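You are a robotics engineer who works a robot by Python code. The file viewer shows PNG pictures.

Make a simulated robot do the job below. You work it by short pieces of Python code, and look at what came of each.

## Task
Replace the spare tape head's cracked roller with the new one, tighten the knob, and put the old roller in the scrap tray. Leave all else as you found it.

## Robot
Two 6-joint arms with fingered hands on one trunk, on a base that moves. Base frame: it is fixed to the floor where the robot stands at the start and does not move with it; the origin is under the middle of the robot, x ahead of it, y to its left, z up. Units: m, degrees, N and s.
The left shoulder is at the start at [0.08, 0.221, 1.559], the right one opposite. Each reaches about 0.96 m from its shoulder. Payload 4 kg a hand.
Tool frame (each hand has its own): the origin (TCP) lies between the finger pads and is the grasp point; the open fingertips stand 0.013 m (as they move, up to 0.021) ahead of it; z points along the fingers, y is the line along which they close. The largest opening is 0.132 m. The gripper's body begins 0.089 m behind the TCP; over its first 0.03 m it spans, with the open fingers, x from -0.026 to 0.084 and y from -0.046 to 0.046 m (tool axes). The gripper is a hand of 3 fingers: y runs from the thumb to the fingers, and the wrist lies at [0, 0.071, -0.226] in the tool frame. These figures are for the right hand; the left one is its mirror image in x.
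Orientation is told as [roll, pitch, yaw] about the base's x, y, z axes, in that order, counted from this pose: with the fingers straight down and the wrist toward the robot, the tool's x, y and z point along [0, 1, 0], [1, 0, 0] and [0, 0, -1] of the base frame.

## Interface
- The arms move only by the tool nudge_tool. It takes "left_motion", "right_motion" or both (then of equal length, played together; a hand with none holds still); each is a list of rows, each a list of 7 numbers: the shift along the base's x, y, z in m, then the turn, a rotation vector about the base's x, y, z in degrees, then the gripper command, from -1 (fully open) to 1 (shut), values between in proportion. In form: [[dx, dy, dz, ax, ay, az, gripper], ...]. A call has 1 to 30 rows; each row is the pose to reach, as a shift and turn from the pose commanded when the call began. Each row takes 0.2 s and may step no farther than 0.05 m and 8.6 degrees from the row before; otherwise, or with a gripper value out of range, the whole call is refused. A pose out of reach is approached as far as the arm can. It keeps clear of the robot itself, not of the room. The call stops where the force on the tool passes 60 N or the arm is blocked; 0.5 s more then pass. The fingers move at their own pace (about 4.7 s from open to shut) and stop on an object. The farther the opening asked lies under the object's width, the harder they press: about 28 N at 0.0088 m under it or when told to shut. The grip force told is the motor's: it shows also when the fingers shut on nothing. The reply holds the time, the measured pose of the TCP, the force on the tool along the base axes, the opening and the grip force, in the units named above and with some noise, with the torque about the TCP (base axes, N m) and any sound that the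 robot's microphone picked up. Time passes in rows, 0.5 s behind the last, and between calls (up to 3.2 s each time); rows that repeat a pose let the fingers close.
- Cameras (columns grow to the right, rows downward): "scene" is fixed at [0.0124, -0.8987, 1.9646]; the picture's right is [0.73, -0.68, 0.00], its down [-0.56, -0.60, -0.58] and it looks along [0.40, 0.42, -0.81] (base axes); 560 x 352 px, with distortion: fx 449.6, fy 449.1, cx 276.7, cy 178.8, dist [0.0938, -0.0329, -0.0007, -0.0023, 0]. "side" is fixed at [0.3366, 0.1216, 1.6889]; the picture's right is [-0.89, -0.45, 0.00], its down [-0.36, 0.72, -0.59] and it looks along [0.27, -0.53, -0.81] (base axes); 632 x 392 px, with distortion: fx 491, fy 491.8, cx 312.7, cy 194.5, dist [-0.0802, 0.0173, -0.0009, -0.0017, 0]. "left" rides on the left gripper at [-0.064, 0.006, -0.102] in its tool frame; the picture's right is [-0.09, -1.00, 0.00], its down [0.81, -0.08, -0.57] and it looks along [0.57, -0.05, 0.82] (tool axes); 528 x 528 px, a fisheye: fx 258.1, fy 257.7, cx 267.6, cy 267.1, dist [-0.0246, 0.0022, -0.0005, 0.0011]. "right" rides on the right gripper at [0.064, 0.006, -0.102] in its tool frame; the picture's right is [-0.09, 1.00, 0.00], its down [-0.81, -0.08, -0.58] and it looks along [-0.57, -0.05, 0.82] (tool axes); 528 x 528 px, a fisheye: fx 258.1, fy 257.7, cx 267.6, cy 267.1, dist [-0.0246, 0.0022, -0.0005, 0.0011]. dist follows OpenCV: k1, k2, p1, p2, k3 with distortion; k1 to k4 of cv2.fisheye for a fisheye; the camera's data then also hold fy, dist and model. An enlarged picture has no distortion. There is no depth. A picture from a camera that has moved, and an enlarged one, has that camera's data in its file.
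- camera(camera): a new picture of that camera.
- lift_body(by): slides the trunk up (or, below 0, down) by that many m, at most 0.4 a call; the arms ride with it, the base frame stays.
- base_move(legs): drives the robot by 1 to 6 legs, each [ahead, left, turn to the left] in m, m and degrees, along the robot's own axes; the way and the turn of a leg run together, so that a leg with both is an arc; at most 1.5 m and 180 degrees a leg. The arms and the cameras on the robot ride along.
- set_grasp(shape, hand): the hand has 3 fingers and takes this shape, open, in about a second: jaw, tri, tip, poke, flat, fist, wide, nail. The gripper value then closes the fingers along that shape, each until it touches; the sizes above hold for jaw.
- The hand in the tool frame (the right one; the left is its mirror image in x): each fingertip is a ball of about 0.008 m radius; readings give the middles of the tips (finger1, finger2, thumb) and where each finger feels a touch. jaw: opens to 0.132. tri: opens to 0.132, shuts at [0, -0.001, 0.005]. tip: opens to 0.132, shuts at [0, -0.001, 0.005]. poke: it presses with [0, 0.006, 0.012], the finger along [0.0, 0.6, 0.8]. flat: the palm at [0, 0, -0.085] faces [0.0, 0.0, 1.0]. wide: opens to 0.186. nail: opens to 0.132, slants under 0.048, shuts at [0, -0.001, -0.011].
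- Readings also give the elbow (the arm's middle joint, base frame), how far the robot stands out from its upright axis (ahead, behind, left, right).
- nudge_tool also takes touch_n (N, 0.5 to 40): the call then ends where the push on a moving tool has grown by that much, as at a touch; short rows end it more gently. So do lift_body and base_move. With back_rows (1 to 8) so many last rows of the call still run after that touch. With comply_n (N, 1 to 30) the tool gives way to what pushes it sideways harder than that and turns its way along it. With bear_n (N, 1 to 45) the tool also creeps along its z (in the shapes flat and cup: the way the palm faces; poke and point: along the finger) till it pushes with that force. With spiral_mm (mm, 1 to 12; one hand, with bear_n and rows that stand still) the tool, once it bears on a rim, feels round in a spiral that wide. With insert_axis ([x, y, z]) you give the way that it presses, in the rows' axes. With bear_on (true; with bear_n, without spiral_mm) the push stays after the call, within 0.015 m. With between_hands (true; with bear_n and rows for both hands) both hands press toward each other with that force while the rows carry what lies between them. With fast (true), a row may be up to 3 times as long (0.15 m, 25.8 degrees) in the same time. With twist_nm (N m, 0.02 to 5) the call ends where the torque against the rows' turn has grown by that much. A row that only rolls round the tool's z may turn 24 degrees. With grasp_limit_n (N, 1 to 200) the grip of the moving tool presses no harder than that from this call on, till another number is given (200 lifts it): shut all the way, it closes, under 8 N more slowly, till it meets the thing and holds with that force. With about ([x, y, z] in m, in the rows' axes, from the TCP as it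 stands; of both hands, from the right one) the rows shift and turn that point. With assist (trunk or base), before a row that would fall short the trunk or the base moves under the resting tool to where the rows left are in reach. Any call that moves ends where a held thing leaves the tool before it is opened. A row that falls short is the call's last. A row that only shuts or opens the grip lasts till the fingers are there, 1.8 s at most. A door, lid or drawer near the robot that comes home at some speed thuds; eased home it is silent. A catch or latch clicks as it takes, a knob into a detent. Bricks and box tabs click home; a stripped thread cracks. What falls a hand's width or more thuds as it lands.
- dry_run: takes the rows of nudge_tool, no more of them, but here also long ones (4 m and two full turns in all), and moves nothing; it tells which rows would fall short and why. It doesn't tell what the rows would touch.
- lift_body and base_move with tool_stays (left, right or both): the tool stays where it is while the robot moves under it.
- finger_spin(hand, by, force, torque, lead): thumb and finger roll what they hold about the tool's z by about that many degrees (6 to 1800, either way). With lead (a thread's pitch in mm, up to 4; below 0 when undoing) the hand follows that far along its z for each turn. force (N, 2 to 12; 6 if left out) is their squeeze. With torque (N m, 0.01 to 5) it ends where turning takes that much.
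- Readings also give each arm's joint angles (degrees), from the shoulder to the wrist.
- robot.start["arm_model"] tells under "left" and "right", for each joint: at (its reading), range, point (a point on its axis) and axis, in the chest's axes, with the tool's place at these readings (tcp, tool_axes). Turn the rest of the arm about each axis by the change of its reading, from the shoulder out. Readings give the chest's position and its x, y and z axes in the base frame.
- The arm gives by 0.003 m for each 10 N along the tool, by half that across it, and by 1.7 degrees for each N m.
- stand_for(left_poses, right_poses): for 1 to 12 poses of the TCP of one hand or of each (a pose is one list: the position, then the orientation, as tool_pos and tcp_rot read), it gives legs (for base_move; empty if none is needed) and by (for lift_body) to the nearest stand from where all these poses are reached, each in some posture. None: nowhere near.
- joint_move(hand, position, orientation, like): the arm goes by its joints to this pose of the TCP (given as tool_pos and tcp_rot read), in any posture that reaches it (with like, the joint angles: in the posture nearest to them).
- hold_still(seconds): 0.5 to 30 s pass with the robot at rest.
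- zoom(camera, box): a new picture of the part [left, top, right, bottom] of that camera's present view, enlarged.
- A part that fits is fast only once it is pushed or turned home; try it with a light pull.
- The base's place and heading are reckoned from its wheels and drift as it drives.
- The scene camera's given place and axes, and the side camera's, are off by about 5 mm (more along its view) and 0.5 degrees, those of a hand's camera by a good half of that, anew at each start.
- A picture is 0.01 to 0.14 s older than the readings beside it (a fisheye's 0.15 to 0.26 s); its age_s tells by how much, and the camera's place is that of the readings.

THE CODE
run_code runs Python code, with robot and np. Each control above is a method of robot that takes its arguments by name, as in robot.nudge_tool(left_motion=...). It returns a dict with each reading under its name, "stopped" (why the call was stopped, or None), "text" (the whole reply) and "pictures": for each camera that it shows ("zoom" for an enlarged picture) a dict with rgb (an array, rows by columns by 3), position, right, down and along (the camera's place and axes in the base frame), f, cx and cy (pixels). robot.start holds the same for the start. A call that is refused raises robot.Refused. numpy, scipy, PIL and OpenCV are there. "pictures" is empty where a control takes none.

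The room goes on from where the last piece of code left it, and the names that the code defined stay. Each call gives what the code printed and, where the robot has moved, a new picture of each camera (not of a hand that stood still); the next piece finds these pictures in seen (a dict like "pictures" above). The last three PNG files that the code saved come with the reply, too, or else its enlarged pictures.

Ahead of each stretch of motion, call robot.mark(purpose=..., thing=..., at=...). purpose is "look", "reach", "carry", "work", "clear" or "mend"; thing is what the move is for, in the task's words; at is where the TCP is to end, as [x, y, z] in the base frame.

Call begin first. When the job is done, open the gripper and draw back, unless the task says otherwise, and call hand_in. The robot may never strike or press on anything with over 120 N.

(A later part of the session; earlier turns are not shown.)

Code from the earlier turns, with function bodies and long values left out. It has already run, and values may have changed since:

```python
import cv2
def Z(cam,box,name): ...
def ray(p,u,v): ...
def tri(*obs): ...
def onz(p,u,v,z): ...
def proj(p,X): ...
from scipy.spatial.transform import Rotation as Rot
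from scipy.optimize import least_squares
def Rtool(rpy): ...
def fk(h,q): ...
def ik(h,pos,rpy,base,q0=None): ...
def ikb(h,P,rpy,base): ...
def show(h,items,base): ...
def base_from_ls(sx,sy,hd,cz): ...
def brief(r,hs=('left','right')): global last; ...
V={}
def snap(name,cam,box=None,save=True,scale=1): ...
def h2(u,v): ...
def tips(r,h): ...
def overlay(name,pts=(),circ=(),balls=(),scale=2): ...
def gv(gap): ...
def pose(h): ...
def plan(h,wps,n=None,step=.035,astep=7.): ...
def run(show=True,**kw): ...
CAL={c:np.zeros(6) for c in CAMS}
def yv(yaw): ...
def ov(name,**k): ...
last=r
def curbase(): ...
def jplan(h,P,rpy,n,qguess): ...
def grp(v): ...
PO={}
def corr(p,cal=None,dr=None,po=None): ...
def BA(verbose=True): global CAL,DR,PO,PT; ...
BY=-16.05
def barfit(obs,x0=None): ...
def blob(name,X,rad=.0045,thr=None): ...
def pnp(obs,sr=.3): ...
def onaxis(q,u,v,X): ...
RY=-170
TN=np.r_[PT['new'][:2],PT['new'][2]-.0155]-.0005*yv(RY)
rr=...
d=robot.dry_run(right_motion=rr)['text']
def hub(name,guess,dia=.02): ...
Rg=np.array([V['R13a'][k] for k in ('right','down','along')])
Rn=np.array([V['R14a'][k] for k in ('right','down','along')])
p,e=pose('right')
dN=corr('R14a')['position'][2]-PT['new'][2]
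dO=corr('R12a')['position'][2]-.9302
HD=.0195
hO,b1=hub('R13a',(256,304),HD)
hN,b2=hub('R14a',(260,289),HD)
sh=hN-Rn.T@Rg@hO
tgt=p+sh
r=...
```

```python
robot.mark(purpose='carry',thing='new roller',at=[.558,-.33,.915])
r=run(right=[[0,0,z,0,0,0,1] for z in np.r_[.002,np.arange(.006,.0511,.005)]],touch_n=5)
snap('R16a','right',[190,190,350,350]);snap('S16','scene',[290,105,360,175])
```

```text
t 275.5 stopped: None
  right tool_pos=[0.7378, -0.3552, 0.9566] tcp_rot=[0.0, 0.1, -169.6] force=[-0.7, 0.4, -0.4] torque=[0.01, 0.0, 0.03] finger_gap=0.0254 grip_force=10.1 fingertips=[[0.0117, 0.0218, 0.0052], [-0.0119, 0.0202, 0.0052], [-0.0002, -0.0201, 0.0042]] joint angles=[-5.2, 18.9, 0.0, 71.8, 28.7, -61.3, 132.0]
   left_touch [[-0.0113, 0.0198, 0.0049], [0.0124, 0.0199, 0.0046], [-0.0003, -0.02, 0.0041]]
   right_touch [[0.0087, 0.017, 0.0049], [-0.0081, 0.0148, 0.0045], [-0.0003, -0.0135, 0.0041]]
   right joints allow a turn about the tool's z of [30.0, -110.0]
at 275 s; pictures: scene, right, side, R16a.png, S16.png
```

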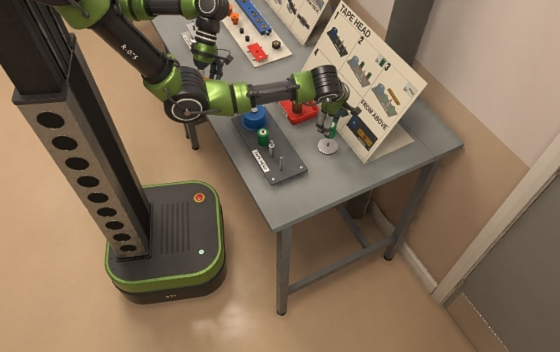

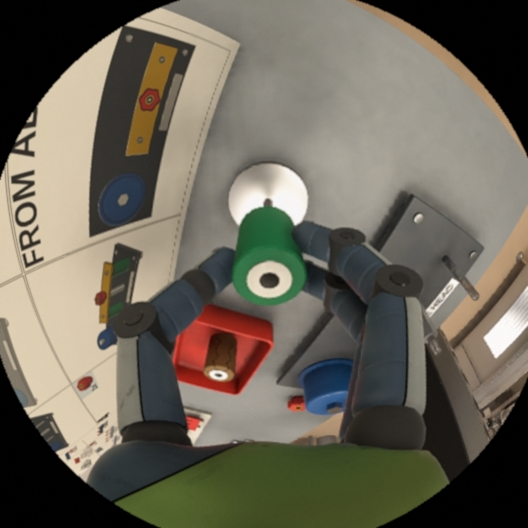

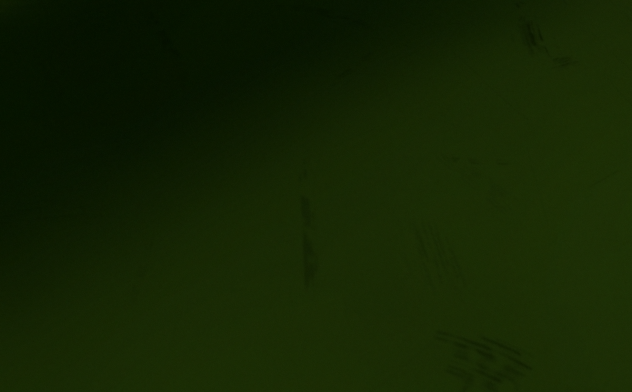

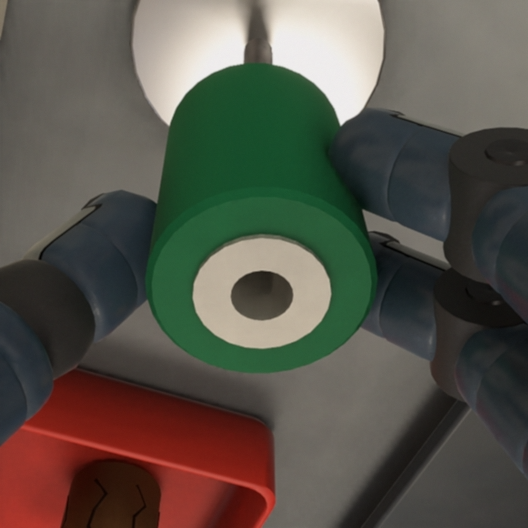

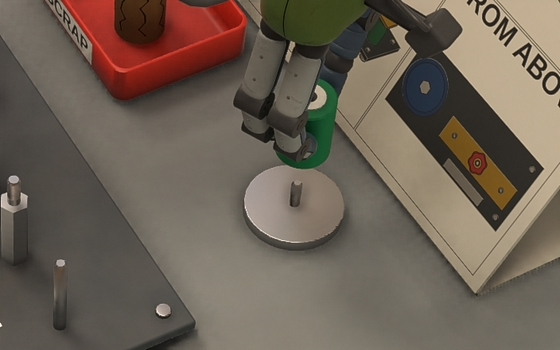

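```python
from scipy.spatial import ConvexHull
def gedges(name,seed):
    im=cv2.GaussianBlur(V[name]['rgb'].astype(np.float32),(0,0),.8);R_,G_,B_=im[...,0],im[...,1],im[...,2]
    m=((G_>1.45*R_)&(G_>1.25*B_)).astype(np.uint8)
    n,lab=cv2.connectedComponents(m);m=(lab==lab[seed[1],seed[0]]).astype(np.uint8)
    cs,_=cv2.findContours(m,cv2.RETR_EXTERNAL,cv2.CHAIN_APPROX_NONE);return max(cs,key=len)[:,0].astype(float)
def boreedge(name,c):
    im=V[name]['rgb'].astype(float);ref=np.median(im[c[1]-3:c[1]+4,c[0]+42:c[0]+50].reshape(-1,3),axis=0)
    m=(im[...,0]<.72*ref[0]).astype(np.uint8);n,lab=cv2.connectedComponents(m);m=(lab==lab[c[1],c[0]]).astype(np.uint8)
    cs,_=cv2.findContours(m,cv2.RETR_EXTERNAL,cv2.CHAIN_APPROX_NONE);return max(cs,key=len)[:,0].astype(float)
def prj(q,X):
    c=X@np.array([q['right'],q['down'],q['along']]).T;return np.c_[q['cx']+q['f']*c[:,0]/c[:,2],q['cy']+q['f']*c[:,1]/c[:,2]]
ang=np.linspace(0,2*np.pi,120,endpoint=False)
def ring(top,R,r,z): return top+R.apply(np.c_[r*np.cos(ang),r*np.sin(ang),np.full(len(ang),z)])
def sd(P,E):
    h=ConvexHull(P).equations;return (E@h[:,:2].T+h[:,2]).max(1)
def rres(q,E,Bo,top,tilt,r,H,rb,zt):
    R=Rot.from_rotvec([tilt[0],tilt[1],0])
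    body=np.vstack([ring(top,R,r-.001,-zt),ring(top,R,r,-zt-.001),ring(top,R,r,-H+.002),ring(top,R,r-.001,-H+.001)])
    return np.r_[sd(prj(q,body),E),sd(prj(q,ring(top,R,rb,0)),Bo)]
q=corr('R14a',po={});E=gedges('R14a',(260,130))[::3];Bo=boreedge('R14a',(260,289))[::2]
s=least_squares(lambda x:rres(q,E,Bo,np.r_[x[:2],-dN],[0,0],*x[2:]),[hN[0],hN[1],.0165,.048,.0045,.001],x_scale=.001,loss='soft_l1',diff_step=1e-4)
DIM=s.x[2:];print(s.x,np.std(s.fun))
def rfit(name,seed,c):
    q=corr(name,po={});E=gedges(name,seed);E=E[~((E[:,0]>320)&(E[:,1]>115)&(E[:,1]<205))][::3];Bo=boreedge(name,c)[::2]
    s=least_squares(lambda x:rres(q,E,Bo,x[:3],x[3:],*DIM),[*hO,.001,.001],x_scale=[.001]*3+[.02]*2,loss='soft_l1')
    print(name,'top rel cam',s.x[:3],'tilt deg',np.degrees(s.x[3:]),'rms',np.std(s.fun));return s.x
x15=rfit('R15a',(255,130),(262,296));x16=rfit('R16a',(255,130),(262,296))
```

```text
[-0.0037  0.0711  0.0164  0.0505  0.0044  0.0006] 0.5880417721364423
R15a top rel cam [-0.0064  0.0687 -0.0882] tilt deg [-0.3507 -1.1562] rms 1.2890191474039474
R16a top rel cam [-0.0062  0.0689 -0.0887] tilt deg [ 1.6078 -1.6535] rms 1.2107850242823501
at 275 s; pictures: none, as the robot has not moved
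```

```python
def Rcam(q): return np.array([q['right'],q['down'],q['along']]).T
q=corr('R16a',po={});tilt=np.radians([.8,-1.5,0])
bot_c=Rcam(q).T@(x16[:3]+Rot.from_rotvec(tilt).apply([0,0,-DIM[1]]))
p,e=pose('right');Rt=Rtool(e)
cam_t=np.array([.064,.006,-.102])+Rt.T@(q['position']-V['R16a']['position'])
bot_t=cam_t+Rt.T@Rcam(q)@bot_c;print('bottom in tool',bot_t)
E1=(Rot.from_rotvec(-tilt)*Rot.from_euler('xyz',e,degrees=True)).as_euler('xyz',degrees=True)
tgt=PT['pinB']+[0,0,.007]-Rtool(E1)@bot_t;print(tgt,E1)
rr=plan('right',[([.70,-.351,.983],None,1),([.61,-.338,.992],E1,1),(tgt,E1,1)],step=.025)
d=robot.dry_run(right_motion=rr)['text'];print(d)
if d.startswith('every'):
    r=run(right=rr)
    snap('R17a','right',[190,190,350,350]);snap('R17b','right',[185,130,345,250]);snap('S17','scene',[255,130,310,185])
```

```text
bottom in tool [0.0006 0.0011 0.0336]
[ 0.559  -0.3285  0.9824] [   0.5162   -1.5198 -169.6064]
every row is in reach
right fingertips at the last pose, as now bent (base frame): [[0.538, -0.345, 0.978], [0.536, -0.321, 0.977], [0.577, -0.326, 0.977]]
t 278.0 stopped: None
  right tool_pos=[0.5579, -0.3287, 0.9817] tcp_rot=[0.6, -1.7, -169.8] force=[-0.3, -0.6, -0.5] torque=[-0.01, 0.01, 0.0] finger_gap=0.0253 grip_force=9.6 fingertips=[[0.0117, 0.0218, 0.0052], [-0.0119, 0.0202, 0.0052], [0.0003, -0.0215, 0.0037]] joint angles=[4.9, -5.8, 0.0, 106.9, 29.4, -76.1, 128.2]
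   left_touch [[-0.0117, 0.0201, 0.0048], [0.0124, 0.0203, 0.0045], [0.0004, -0.02, 0.0037]]
   right_touch [[0.0079, 0.0171, 0.005], [-0.0075, 0.015, 0.0041], [-0.0005, -0.0148, 0.0042]]
   right joints allow a turn about the tool's z of [30.0, -60.0]
at 278 s; pictures: scene, right, side, R17a.png, R17b.png, S17.png
```

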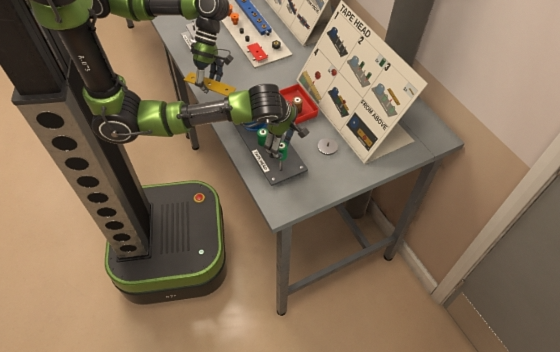

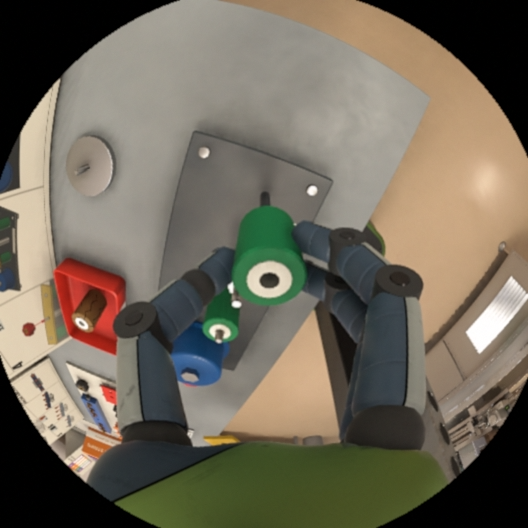

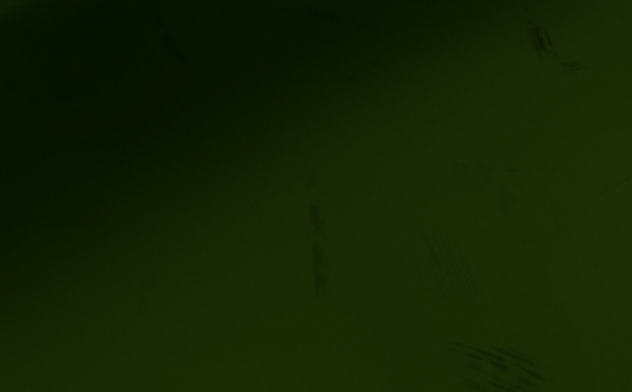

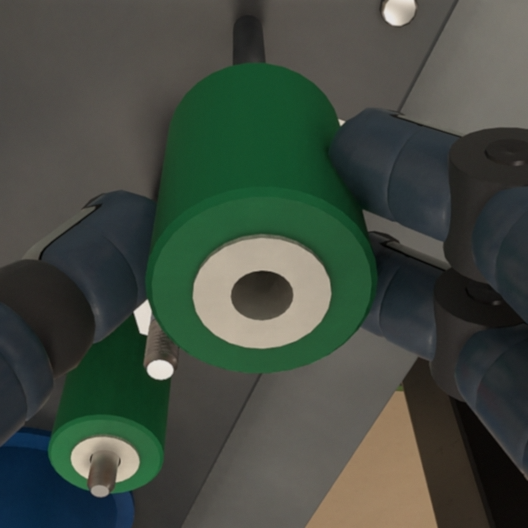

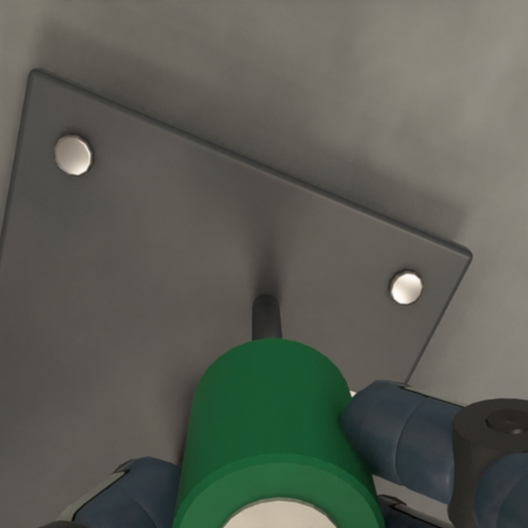

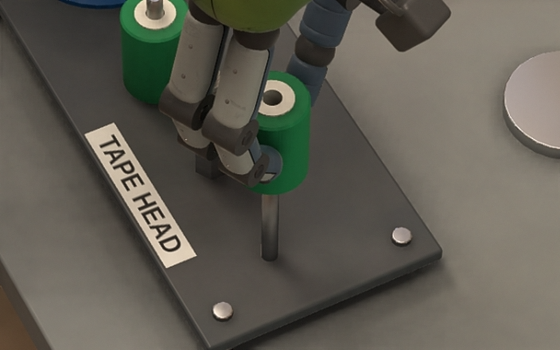

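```python
t17,PO['R17']=pnp([(PT['stud'],'R17a',159.5,369.5),(PT['pinA'],'R17a',99.5,490.5),(PT['s1'],'R17b',73,155),(PT['s2'],'R17b',406,287.5)],.15)
x17=rfit('R17a',(255,130),(262,296))
q=corr('R17a');Rp=Rot.from_rotvec(PO['R17'][3:])
top=q['position']+Rp.apply(x17[:3]);bot=top+Rot.from_rotvec([*x17[3:],0]).apply([0,0,-DIM[1]])
print('top',top-PT['pinB'],'bot',bot-PT['pinB'])
qs=corr('S17');print([proj(qs,PT[k]) for k in ('s1','s2')],'seen (402,235),(222.5,310.5)')
off=np.mean([proj(qs,PT['s1'])-[402,235],proj(qs,PT['s2'])-[222.5,310.5]],axis=0)
X,e_=tri((qs,273+off[0],97.5+off[1]),(q,262,296));print('top tri',X-PT['pinB'],e_)
ov('S17',circ=[(bot+[0,0,.002],.0164),(top-[0,0,.0015],.0164)],pts=[top,PT['s1'],PT['s2'],PT['pinB']],scale=2)
```

```text
R17a reported [ 0.5587 -0.3275  0.9844] model [ 0.5596 -0.3274  0.9842] rot [-0.046  -0.044   0.1011] res 1.4
R17a top rel cam [-0.0089  0.0674 -0.0891] tilt deg [ 0.5093 -0.0151] rms 1.0865886497186503
top [-0.0001 -0.0011  0.0578] bot [-0.0001 -0.0007  0.0073]
[array([402.0844, 235.5017]), array([222.801 , 309.7665])] seen (402,235),(222.5,310.5)
top tri [-0.0003 -0.0008  0.0574] [0.0002, 0.0002]
at 278 s; pictures: S17_o.png
```

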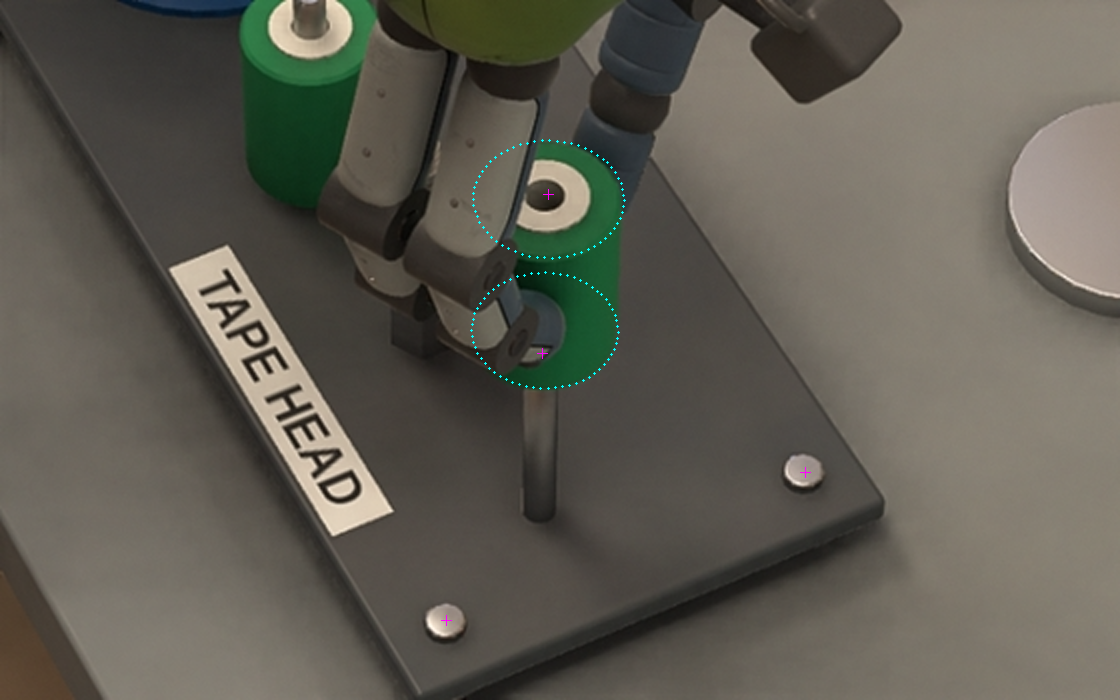

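```python
zs=np.r_[np.arange(.002,.0161,.002),np.arange(.020,.0641,.004),np.arange(.066,.0741,.002)]
r=run(right=[[.0001,.0007,-z,0,0,0,1] for z in zs],touch_n=4)
snap('R18a','right',[190,190,350,350]);snap('S18','scene',[255,130,310,185])
```

```text
t 283.4 stopped: stopped in row 25 (right hand): the force on the tool changed by as much as was asked; the commanded pose now lies on the row's line, as far along as the tool got
  right tool_pos=[0.5575, -0.3286, 0.9135] tcp_rot=[0.6, -1.8, -169.8] force=[-0.6, -0.3, 0.1] torque=[0.0, 0.0, 0.02] finger_gap=0.0247 grip_force=12.9 fingertips=[[0.0119, 0.0204, 0.0047], [-0.0119, 0.0202, 0.0052], [0.0003, -0.0215, 0.0037]] joint angles=[4.8, -5.7, 0.0, 95.5, 31.3, -66.3, 122.3]
   left_touch [[-0.012, 0.0195, 0.0049], [0.0114, 0.0198, 0.0054], [-0.0002, -0.0201, 0.0044]]
   right_touch [[0.0078, 0.0173, 0.0053], [-0.008, 0.0149, 0.0046], [-0.0007, -0.0146, 0.0043]]
   right joints allow a turn about the tool's z of [30.0, -80.0]
   stopped in row 25 (right hand) the force on the tool changed by as much as was asked; the commanded pose now lies on the row's line, as far along as the tool got
at 283 s; pictures: scene, right, side, R18a.png, S18.png
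```

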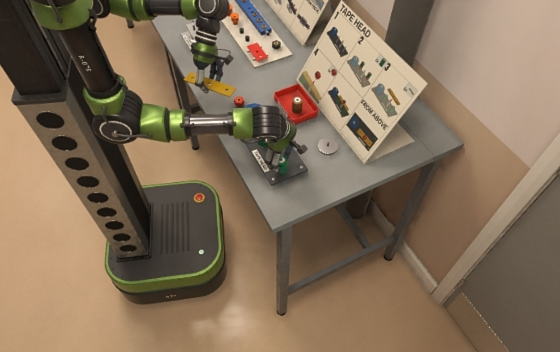

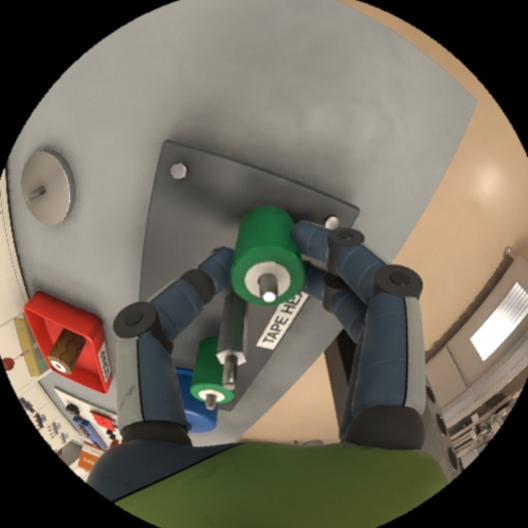

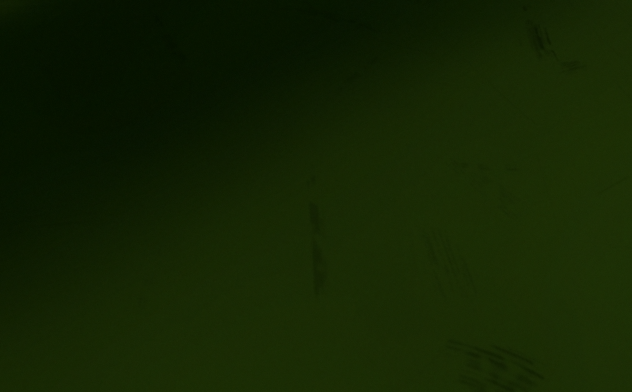

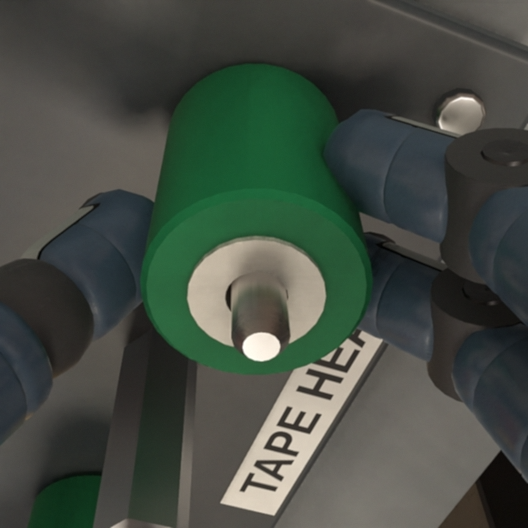

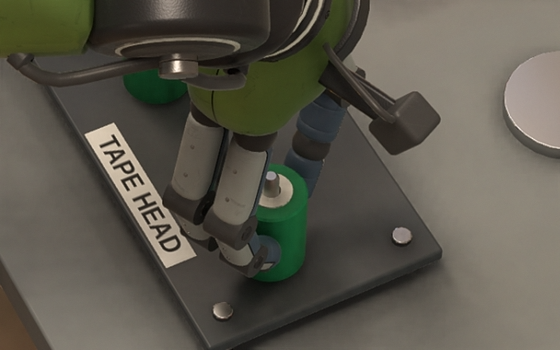

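```python
robot.mark(purpose='clear',thing='new roller',at=[.57,-.50,.988])
r=run(right=[[0,0,0,0,0,0,gv(.048)]])
robot.mark(purpose='carry',thing='yellow bar of the tape head',at=[.574,-.274,.936])
p,e=pose('right')
rr=plan('right',[(p+[0,0,.03],None,gv(.052)),(p+[.002,-.03,.066],[0,0,RY],gv(.06)),([.57,-.50,.988],[0,0,RY],gv(.09))],n=11)
rr+= [rr[-1]]*7
rl=plan('left',[([.573,-.25,.985],[0,0,-11],1),([.574,-.2745,.9645],[0,.1,-16.1],1)],n=18)
d=robot.dry_run(left_motion=rl,right_motion=rr)['text'];print(d)
if d.startswith('every'):
    r=run(left=rl,right=rr)
    snap('R19a','right',[200,290,325,435]);snap('L17','left',[140,180,390,320]);snap('L17a','left',[205,225,335,365],save=False);snap('L17b','left',[225,60,365,160]);snap('L17f','left',save=False)
```

```text
t 284.5 stopped: None
  right tool_pos=[0.5575, -0.3285, 0.913] tcp_rot=[0.6, -1.8, -169.8] force=[-0.1, -0.1, -0.4] torque=[0.02, -0.04, -0.02] finger_gap=0.0472 grip_force=0.1 fingertips=[[0.0121, 0.0326, 0.0054], [-0.0116, 0.0319, 0.0047], [-0.0005, -0.033, 0.0039]] joint angles=[4.8, -5.7, 0.0, 95.4, 31.3, -66.2, 122.2]
   left_mean force [-0.23, 0.07, -0.59]
   left_touch [[-0.0116, 0.0196, 0.0043], [0.0118, 0.02, 0.0052], [0.0003, -0.0199, 0.0045]]
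   right_mean force [-0.1, 0.04, 0.1]
   right joints allow a turn about the tool's z of [30.0, -80.0]
every row is in reach
left fingertips at the last pose, as now bent (base frame): [[0.595, -0.293, 0.959], [0.602, -0.27, 0.959], [0.548, -0.267, 0.96]]
right fingertips at the last pose, as now bent (base frame): [[0.541, -0.517, 0.983], [0.537, -0.494, 0.984], [0.603, -0.495, 0.985]]
t 288.7 stopped: None
  left tool_pos=[0.5735, -0.2752, 0.965] tcp_rot=[-0.1, 0.0, -15.9] force=[-0.4, -0.1, 0.1] torque=[0.05, 0.0, 0.01] finger_gap=0.0359 grip_force=9.0 fingertips=[[-0.0126, 0.026, 0.0052], [0.0121, 0.0268, 0.0054], [0.0003, -0.0271, 0.0046]] joint angles=[-38.7, 29.2, 0.0, 57.4, 34.9, -106.6, 62.7]
  right tool_pos=[0.5695, -0.4994, 0.9898] tcp_rot=[-0.1, 0.3, -170.1] force=[-0.2, -0.6, -0.3] torque=[0.0, 0.03, -0.01] finger_gap=0.0896 grip_force=0.0 fingertips=[[0.0121, 0.0511, 0.0063], [-0.0118, 0.0518, 0.005], [0.0002, -0.0535, 0.0043]] joint angles=[20.6, 14.6, 0.0, 83.6, 36.7, -81.2, 113.8]
   left_touch [[-0.0116, 0.0203, 0.0047], [0.0118, 0.0192, 0.0047], [-0.0003, -0.0193, 0.0044]]
   left joints allow a turn about the tool's z of [20.0, -110.0]
   right joints allow a turn about the tool's z of [50.0, -60.0]
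at 289 s; pictures: scene, right, left, side, R19a.png, L17.png, L17b.png
```

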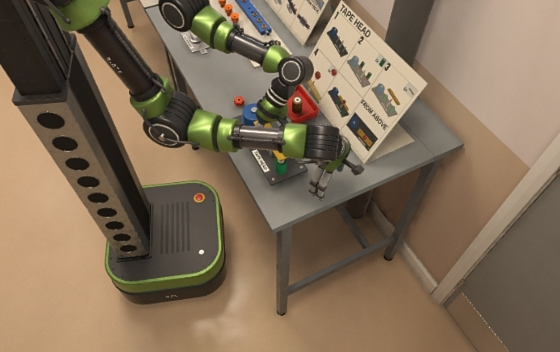

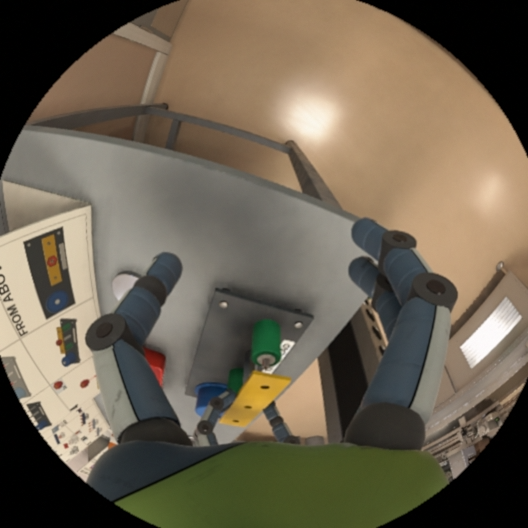

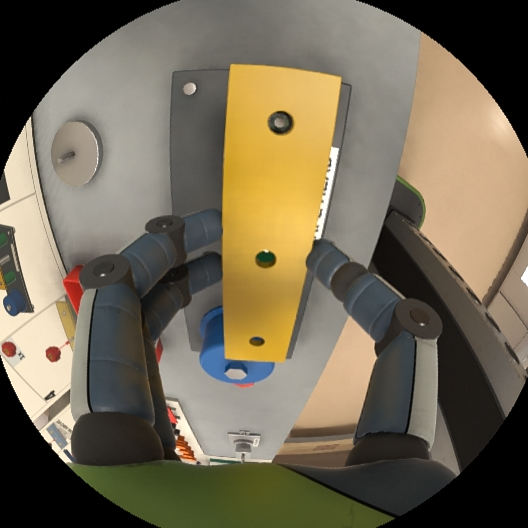

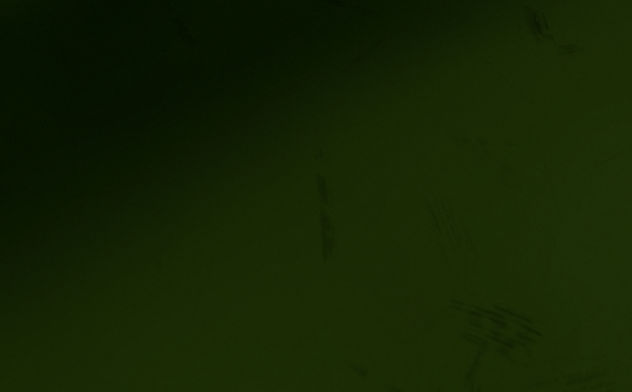

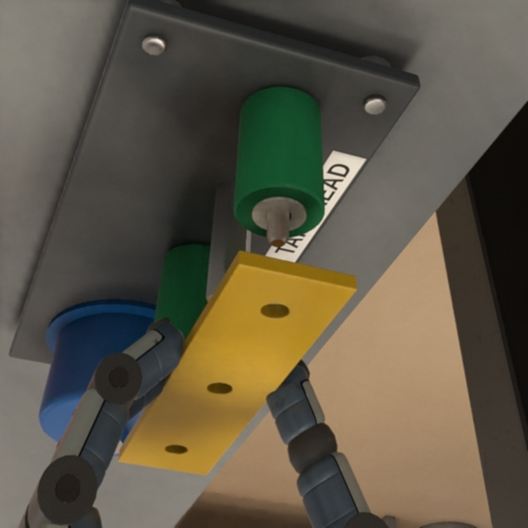

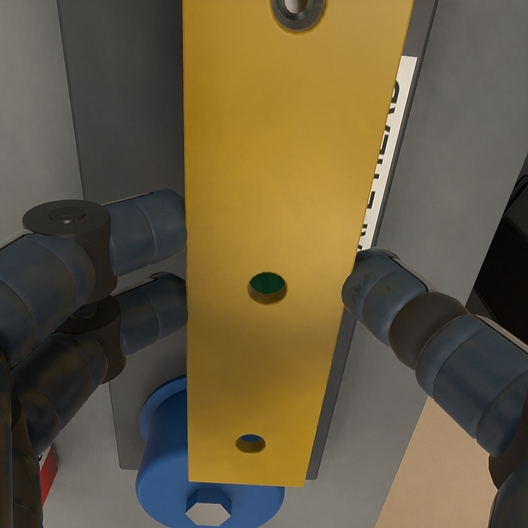

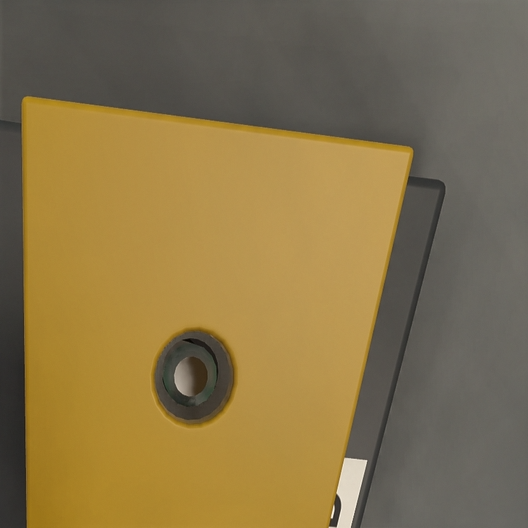

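```python
t15,PO['L15']=pnp([(PT['stud'],'L15',267.5,325.5),(PT['pinA'],'L15',250.5,454),(PT['pinB'],'L15b',*blob('L15b',PT['pinB']))],.15)
dep=corr('L15')['position'][2]-PT['c1'][2];print('bar depth',dep)
HEX,e_=tri((corr('L10d'),*h2(432,965)),(corr('z1'),181,77),(corr('zl'),372,377));print(HEX,e_)
snap('L17c','left',[160,60,220,120]);c=blob('L17c',PT['s1'],.006,thr=None);print(c)
t17,PO['L17']=pnp([(HEX,'L17',206.5,514),(PT['pinB'],'L17b',191,377),(PT['s1'],'L17f',189.3,89)],.12)
z=corr('L17')['position'][2]-dep
for k,n,u,v,ur,vr in (('pinB','L17b',194.5,376.5,274.5,311),('stud','L17',267,288,219,388),('pinA','L17',250,443,176,449.5)):
    X=onz(corr(n),u,v,z);print(k,(X-PT[k])*1000)
t,PO['R19']=pnp([(PT['s1'],'R19a',153,46),(PT['s2'],'R19a',375,107),(PT['pinB'],'R19a',277,242)],.1)
for k,n,u,v,ur,vr in (('pinB','L17b',194.5,376.5,274.5,311),('stud','L17',267,288,219,388),('pinA','L17',250,443,176,449.5)):
    X,e_=tri((corr(n),u,v),(corr('R19a'),ur,vr));print(k,(X-PT[k])*1000,e_)
```

```text
L15 reported [ 0.5729 -0.2728  0.938 ] model [ 0.574  -0.2714  0.9377] rot [ 0.0605 -0.0145  0.0646] res 0.7
bar depth 0.0969354436836195
[ 0.6311 -0.1302  0.933 ] [0.0009, 0.0016, 0.001]
[310.5411 294.52  ]
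L17 reported [ 0.5732 -0.273   0.9661] model [ 0.574  -0.2729  0.9655] rot [-0.1122 -0.0123  0.1147] res 1.0
pinB [ 0.4879 -1.3052 23.9528]
stud [ 0.2538 -1.1187 12.7284]
pinA [-0.3306 -2.7836 24.148 ]
R19a reported [ 0.5709 -0.4982  0.9906] model [ 0.5705 -0.498   0.9916] rot [-0.0078 -0.0489  0.0233] res 0.5
pinB [ 0.5888 -1.3793 25.4407] [0.0, 0.0]
stud [ 0.2702 -1.669  13.6212] [0.0001, 0.0001]
pinA [-0.421  -3.9035 25.1571] [0.0002, 0.0002]
at 289 s; pictures: L17c.png
```

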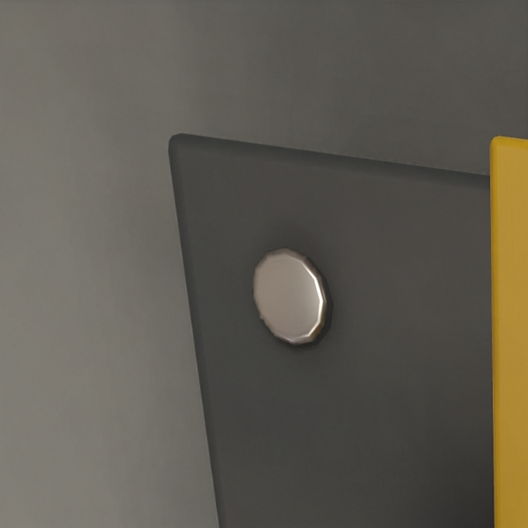

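```python
print('bias',[(onz(corr(n),u,v,PT['c1'][2])-PT[k])*1000 for k,n,u,v in (('pinB','L15b',191,376),('stud','L15',265.5,288.5),('pinA','L15',249,443.5))])
r=run(left=[[0,.0009,-.003,0,0,-.1,1],[0,.0014,-.006,0,0,-.2,1]],touch_n=3)
snap('R19b','right',[200,290,325,435]);snap('L18','left',[140,180,390,320]);snap('L18c','left',[160,60,220,120],save=False);snap('L18b','left',[225,60,365,160])
```

```text
bias [array([ 0.4367,  0.1741, -4.3283]), array([  0.66  ,   0.759 , -15.5526]), array([ 0.6602, -0.0836, -4.1331])]
t 289.9 stopped: None
  left tool_pos=[0.5735, -0.2735, 0.9591] tcp_rot=[0.1, 0.0, -16.3] force=[0.7, 0.7, -1.4] torque=[-0.02, -0.02, -0.02] finger_gap=0.0359 grip_force=8.5 fingertips=[[-0.0126, 0.026, 0.0052], [0.0121, 0.0268, 0.0054], [0.0003, -0.0271, 0.0046]] joint angles=[-38.8, 29.4, 0.0, 55.8, 34.6, -105.9, 61.6]
   left_touch [[-0.0124, 0.0198, 0.0051], [0.0111, 0.0203, 0.0051], [0.0004, -0.0199, 0.0039]]
   left joints allow a turn about the tool's z of [30.0, -110.0]
at 290 s; pictures: scene, left, side, R19b.png, L18.png, L18b.png
```

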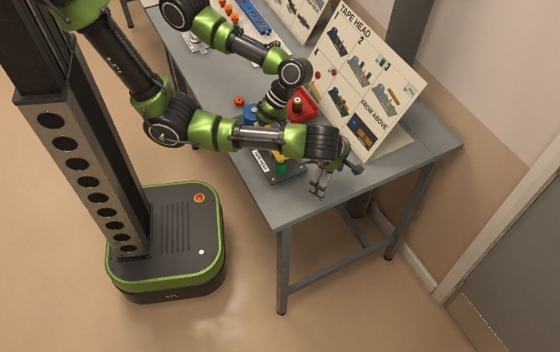

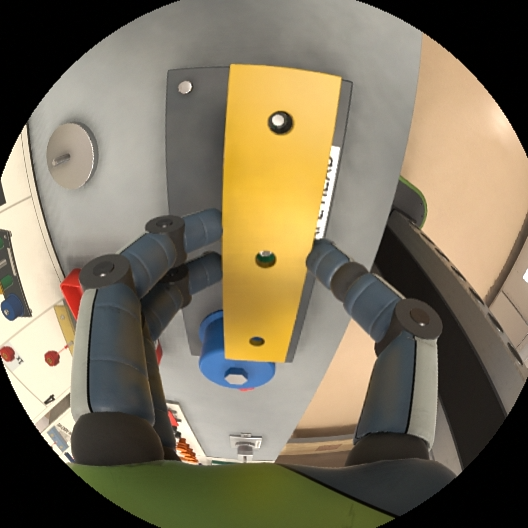

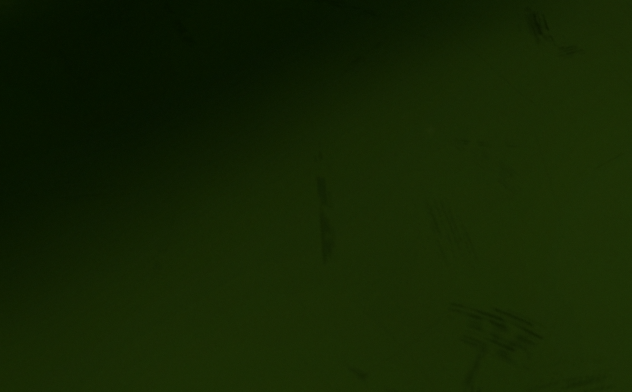

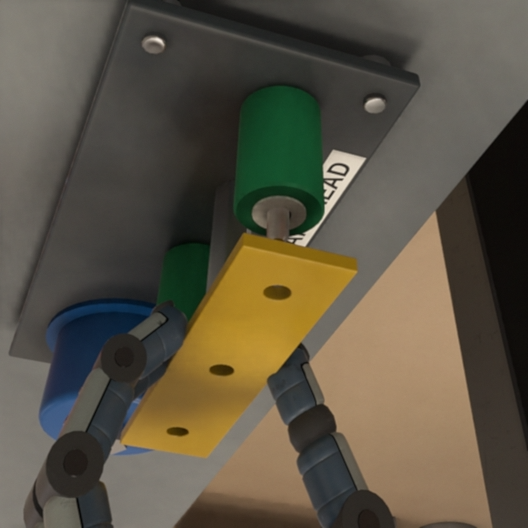

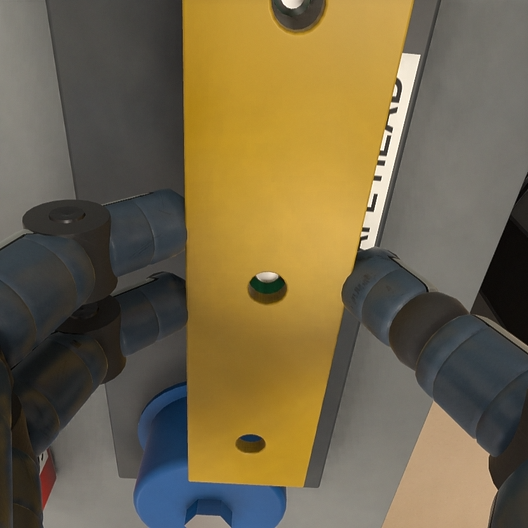

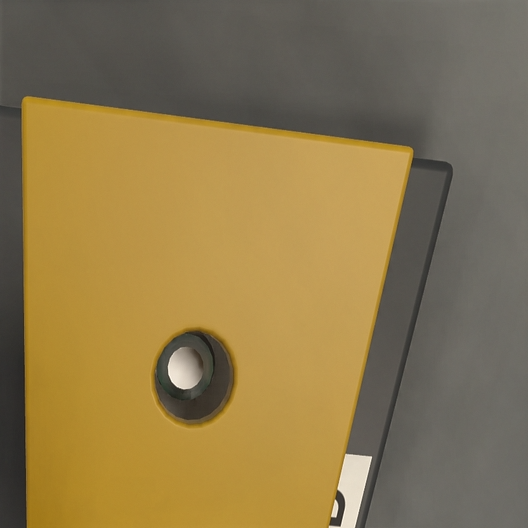

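```python
X,_=tri((corr('L18',po={}),267,288),(corr('R19b'),221,370));zb=X[2]-.001;print('bar z',zb)
offs={}
for k,n,hole,pin in (('pinB','L18b',(194.5,376.5),(185,368)),('stud','L18',(267,288),(267,271))):
    q=corr(n,po={});cz=q['position'][2]
    offs[k]=(onz(q,*pin,cz-dep-(zb-PT[k][2]))-onz(q,*hole,cz-dep))[:2];print(k,'move by',offs[k]*1000)
dy=np.degrees((offs['pinB']-offs['stud'])@yv(BY)[:2]/.06);print('yaw',dy)
s=.5*(offs['pinB']+offs['stud'])*.7
assert np.abs(s).max()<.0015
r=run(left=[[float(s[0]),float(s[1]),-z,0,0,float(np.clip(dy*.5,-.25,.25)),1] for z in np.arange(.002,.0281,.002)],touch_n=2)
snap('R19c','right',[200,290,325,435]);snap('L19','left',[140,180,390,320]);snap('L19b','left',[225,60,365,160])
```

```text
bar z 0.95898311064464
pinB move by [ 0.4077 -0.3094]
stud move by [-0.221  -1.2307]
yaw 0.33371794919217423
t 293.2 stopped: stopped in row 14 (left hand): the force on the tool changed by as much as was asked; the commanded pose now lies on the row's line, as far along as the tool got
  left tool_pos=[0.5739, -0.2732, 0.9361] tcp_rot=[0.1, 0.1, -16.3] force=[-0.6, 0.6, 1.2] torque=[0.01, -0.02, 0.02] finger_gap=0.0363 grip_force=9.0 fingertips=[[-0.0126, 0.026, 0.0052], [0.0121, 0.0268, 0.0054], [0.0003, -0.0271, 0.0046]] joint angles=[-38.7, 30.9, 0.0, 49.6, 33.9, -102.0, 58.8]
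   left_touch [[-0.0124, 0.0193, 0.005], [0.0107, 0.0197, 0.0047], [0.0002, -0.0209, 0.0038]]
   left joints allow a turn about the tool's z of [240.0, -110.0]
   stopped in row 14 (left hand) the force on the tool changed by as much as was asked; the commanded pose now lies on the row's line, as far along as the tool got
at 293 s; pictures: scene, left, side, R19c.png, L19.png, L19b.png
```

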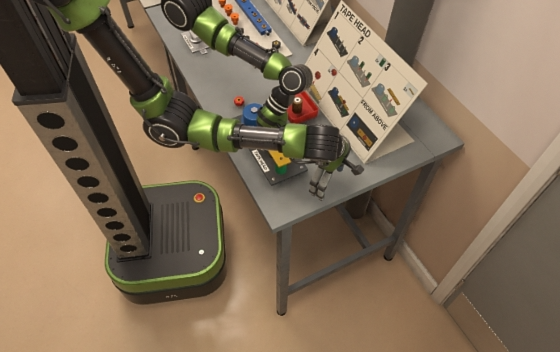

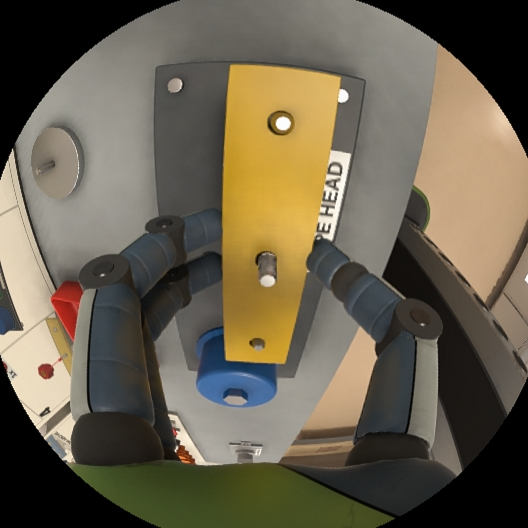

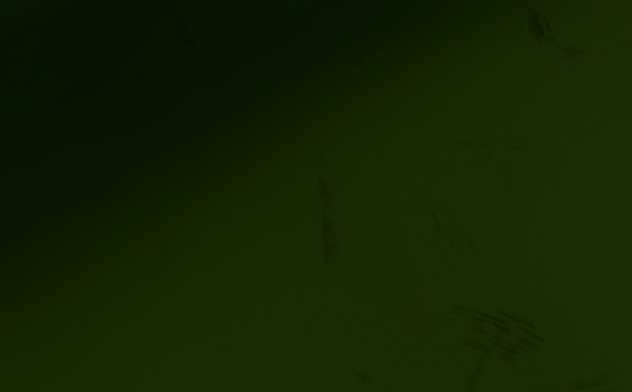

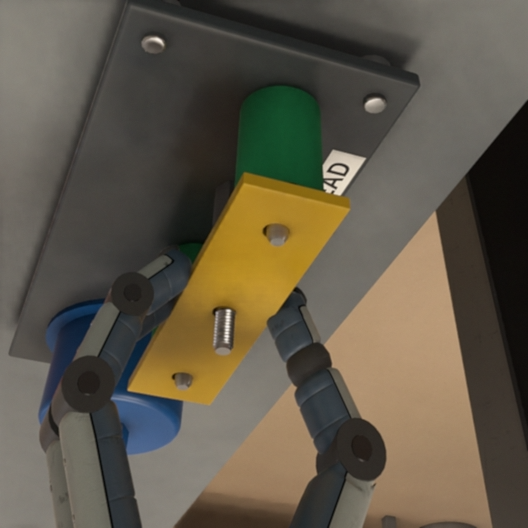

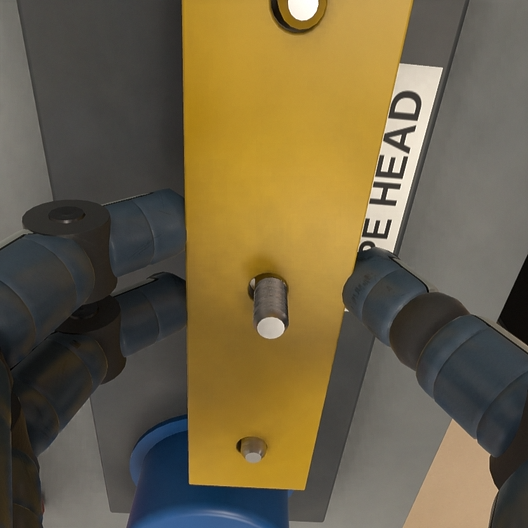

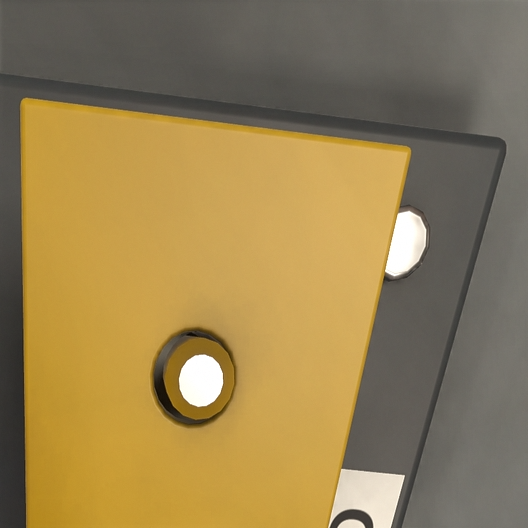

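```python
p,e=pose('left')
robot.mark(purpose='clear',thing='yellow bar of the tape head',at=p.tolist())
r=run(left=[[0,0,0,0,0,0,gv(.056)]])
TK=np.array([.6548,-.0231,.8822])
robot.mark(purpose='reach',thing='knob',at=TK.tolist())
p,e=pose('left')
rl=plan('left',[(p+[0,0,.028],None,None),([.578,-.245,.99],[0,0,-8],None),([.648,-.045,.985],[0,0,38],None),([TK[0],TK[1],.93],[0,0,42.3],gv(.052)),(TK,None,gv(.05))])
d=robot.dry_run(left_motion=rl)['text'];print(d)
if d.startswith('every'):
    r=run(left=rl)
    snap('L20a','left',[190,190,350,350]);snap('R19d','right',[200,290,325,435])
```

```text
t 294.4 stopped: None
  left tool_pos=[0.5738, -0.273, 0.9363] tcp_rot=[0.1, 0.0, -16.3] force=[0.9, 0.8, -0.1] torque=[-0.03, 0.03, -0.01] finger_gap=0.0555 grip_force=0.1 fingertips=[[-0.0119, 0.0351, 0.0049], [0.0114, 0.0349, 0.0049], [0.0006, -0.0378, 0.0042]] joint angles=[-38.7, 30.7, 0.0, 49.9, 33.9, -102.0, 58.8]
   left_mean force [-0.36, 0.3, 0.06]
   right_mean force [-0.09, 0.04, 0.09]
   left joints allow a turn about the tool's z of [240.0, -110.0]
every row is in reach
left fingertips at the last pose, as now bent (base frame): [[0.689, -0.009, 0.876], [0.672, 0.009, 0.876], [0.627, -0.048, 0.877]]
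t 297.7 stopped: None
  left tool_pos=[0.6535, -0.0223, 0.8812] tcp_rot=[-0.2, 0.1, 42.4] force=[0.7, -0.5, 0.7] torque=[-0.01, -0.03, -0.01] finger_gap=0.05 grip_force=0.0 fingertips=[[-0.0119, 0.034, 0.0051], [0.0124, 0.0336, 0.0048], [-0.0001, -0.0349, 0.0049]] joint angles=[-9.7, -10.6, 0.0, 94.4, 40.2, -86.5, 84.1]
   left joints allow a turn about the tool's z of [50.0, -70.0]
at 298 s; pictures: scene, left, side, L20a.png, R19d.png
```

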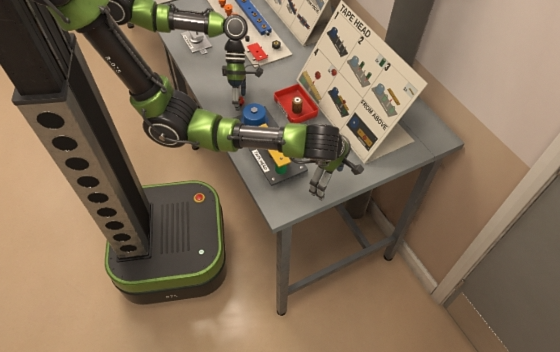

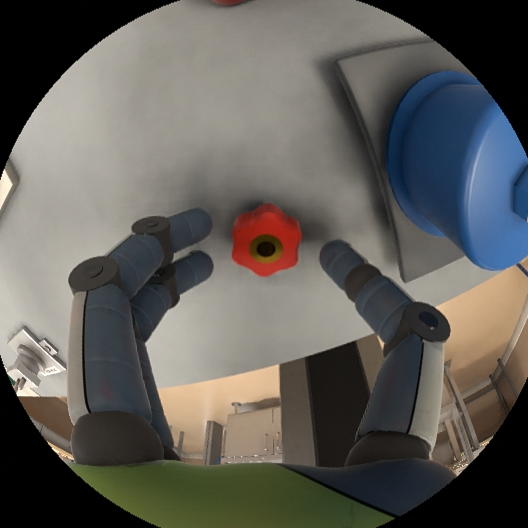

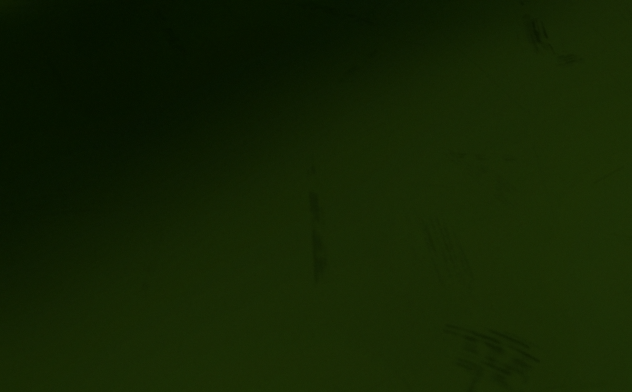

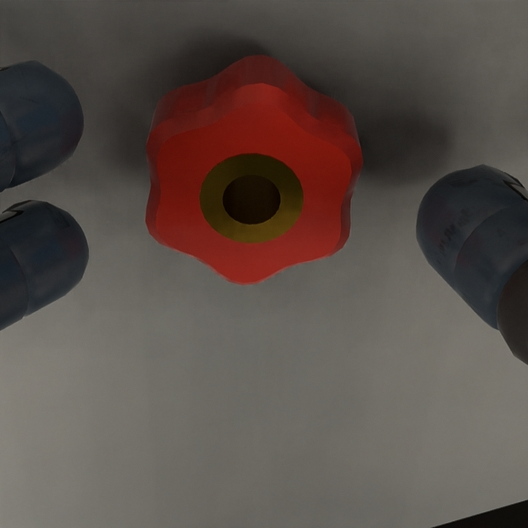

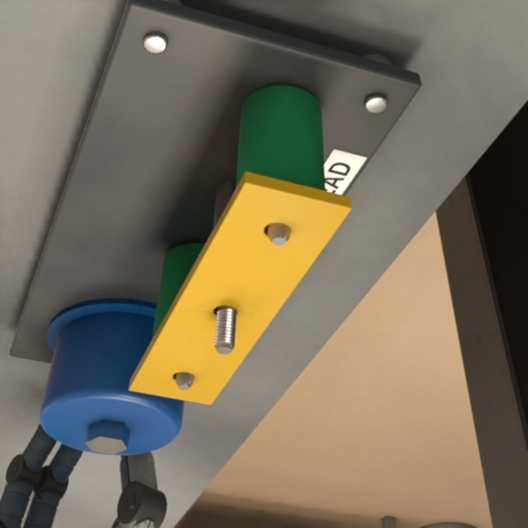

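```python
def brass(name,c,dia=.0158):
    im=cv2.GaussianBlur(V[name]['rgb'].astype(np.float32),(0,0),.7);q=corr(name,po={})
    m=(im[...,1]>.5*im[...,0]).astype(np.uint8);n,lab=cv2.connectedComponents(m);m=(lab==lab[c[1],c[0]+41]).astype(np.uint8)
    cs,_=cv2.findContours(m,cv2.RETR_EXTERNAL,cv2.CHAIN_APPROX_NONE);E=max(cs,key=len)[:,0]
    P=np.array([onz(q,u,v,q['position'][2]-.1) for u,v in E])-q['position']
    s=least_squares(lambda x:np.linalg.norm(P[:,:2]-x[:2],axis=1)-x[2],[*P[:,:2].mean(0),.008],loss='soft_l1',f_scale=.0002)
    return np.r_[s.x[:2],-.1]*dia/2/s.x[2]
RCT=np.array([[-0.092,-0.9957,0.],[0.815,-0.0753,-0.5745],[0.572,-0.0529,0.8185]]).T
def intool(name,v):
    p=V[name];q=corr(name,po={});return np.array([-.064,.006,-.102])+RCT@(Rcam(p).T@(v+q['position']-p['position']))
for n,c in (('L3a',(249,216)),('L4a',(248,218)),('L5a',(247,224)),('L6a',(253,225)),('L7a',(248,229)),('L8a',(253,230)),('L9a',(251,230)),('L20a',(251,199))):
    print(n,intool(n,brass(n,c))*1000)
```

```text
L3a [0.4189 0.6511 0.9419]
L4a [-0.4201  0.8675 -0.9341]
L5a [ 0.3278  0.946  -1.2306]
L6a [ 0.0869  0.0344 -1.8078]
L7a [ 0.4574  0.749  -2.4019]
L8a [ 1.4082 -0.167  -1.2418]
L9a [ 1.3128  0.082  -1.5459]
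L20a [0.4214 0.2663 6.1957]
at 298 s; pictures: none, as the robot has not moved
```

```python
r=run(left=[[0,0,0,0,0,0,1]]*2,grasp_limit_n=9)
snap('L21a','left',[190,190,350,350])
print(intool('L21a',brass('L21a',(251,224)))*1000)
```

```text
t 299.8 stopped: None
  left tool_pos=[0.6539, -0.0218, 0.8808] tcp_rot=[-0.3, 0.1, 42.4] force=[1.2, -0.6, 0.1] torque=[-0.01, -0.02, 0.01] finger_gap=0.0275 grip_force=7.6 fingertips=[[-0.0126, 0.0212, 0.005], [0.0118, 0.0203, 0.0047], [-0.0002, -0.0222, 0.0036]] joint angles=[-9.6, -10.6, 0.0, 94.4, 40.2, -86.4, 84.0]
   left_mean force [-0.06, -0.05, 0.17]
   left_touch [[-0.0092, 0.0161, 0.0047], [0.0079, 0.0149, 0.0046], [-0.0013, -0.0151, 0.0037]]
   right_mean force [0.05, 0.16, -0.03]
   left joints allow a turn about the tool's z of [50.0, -70.0]
[-36.1665   4.2276 -53.774 ]
at 300 s; pictures: scene, left, side, L21a.png
```

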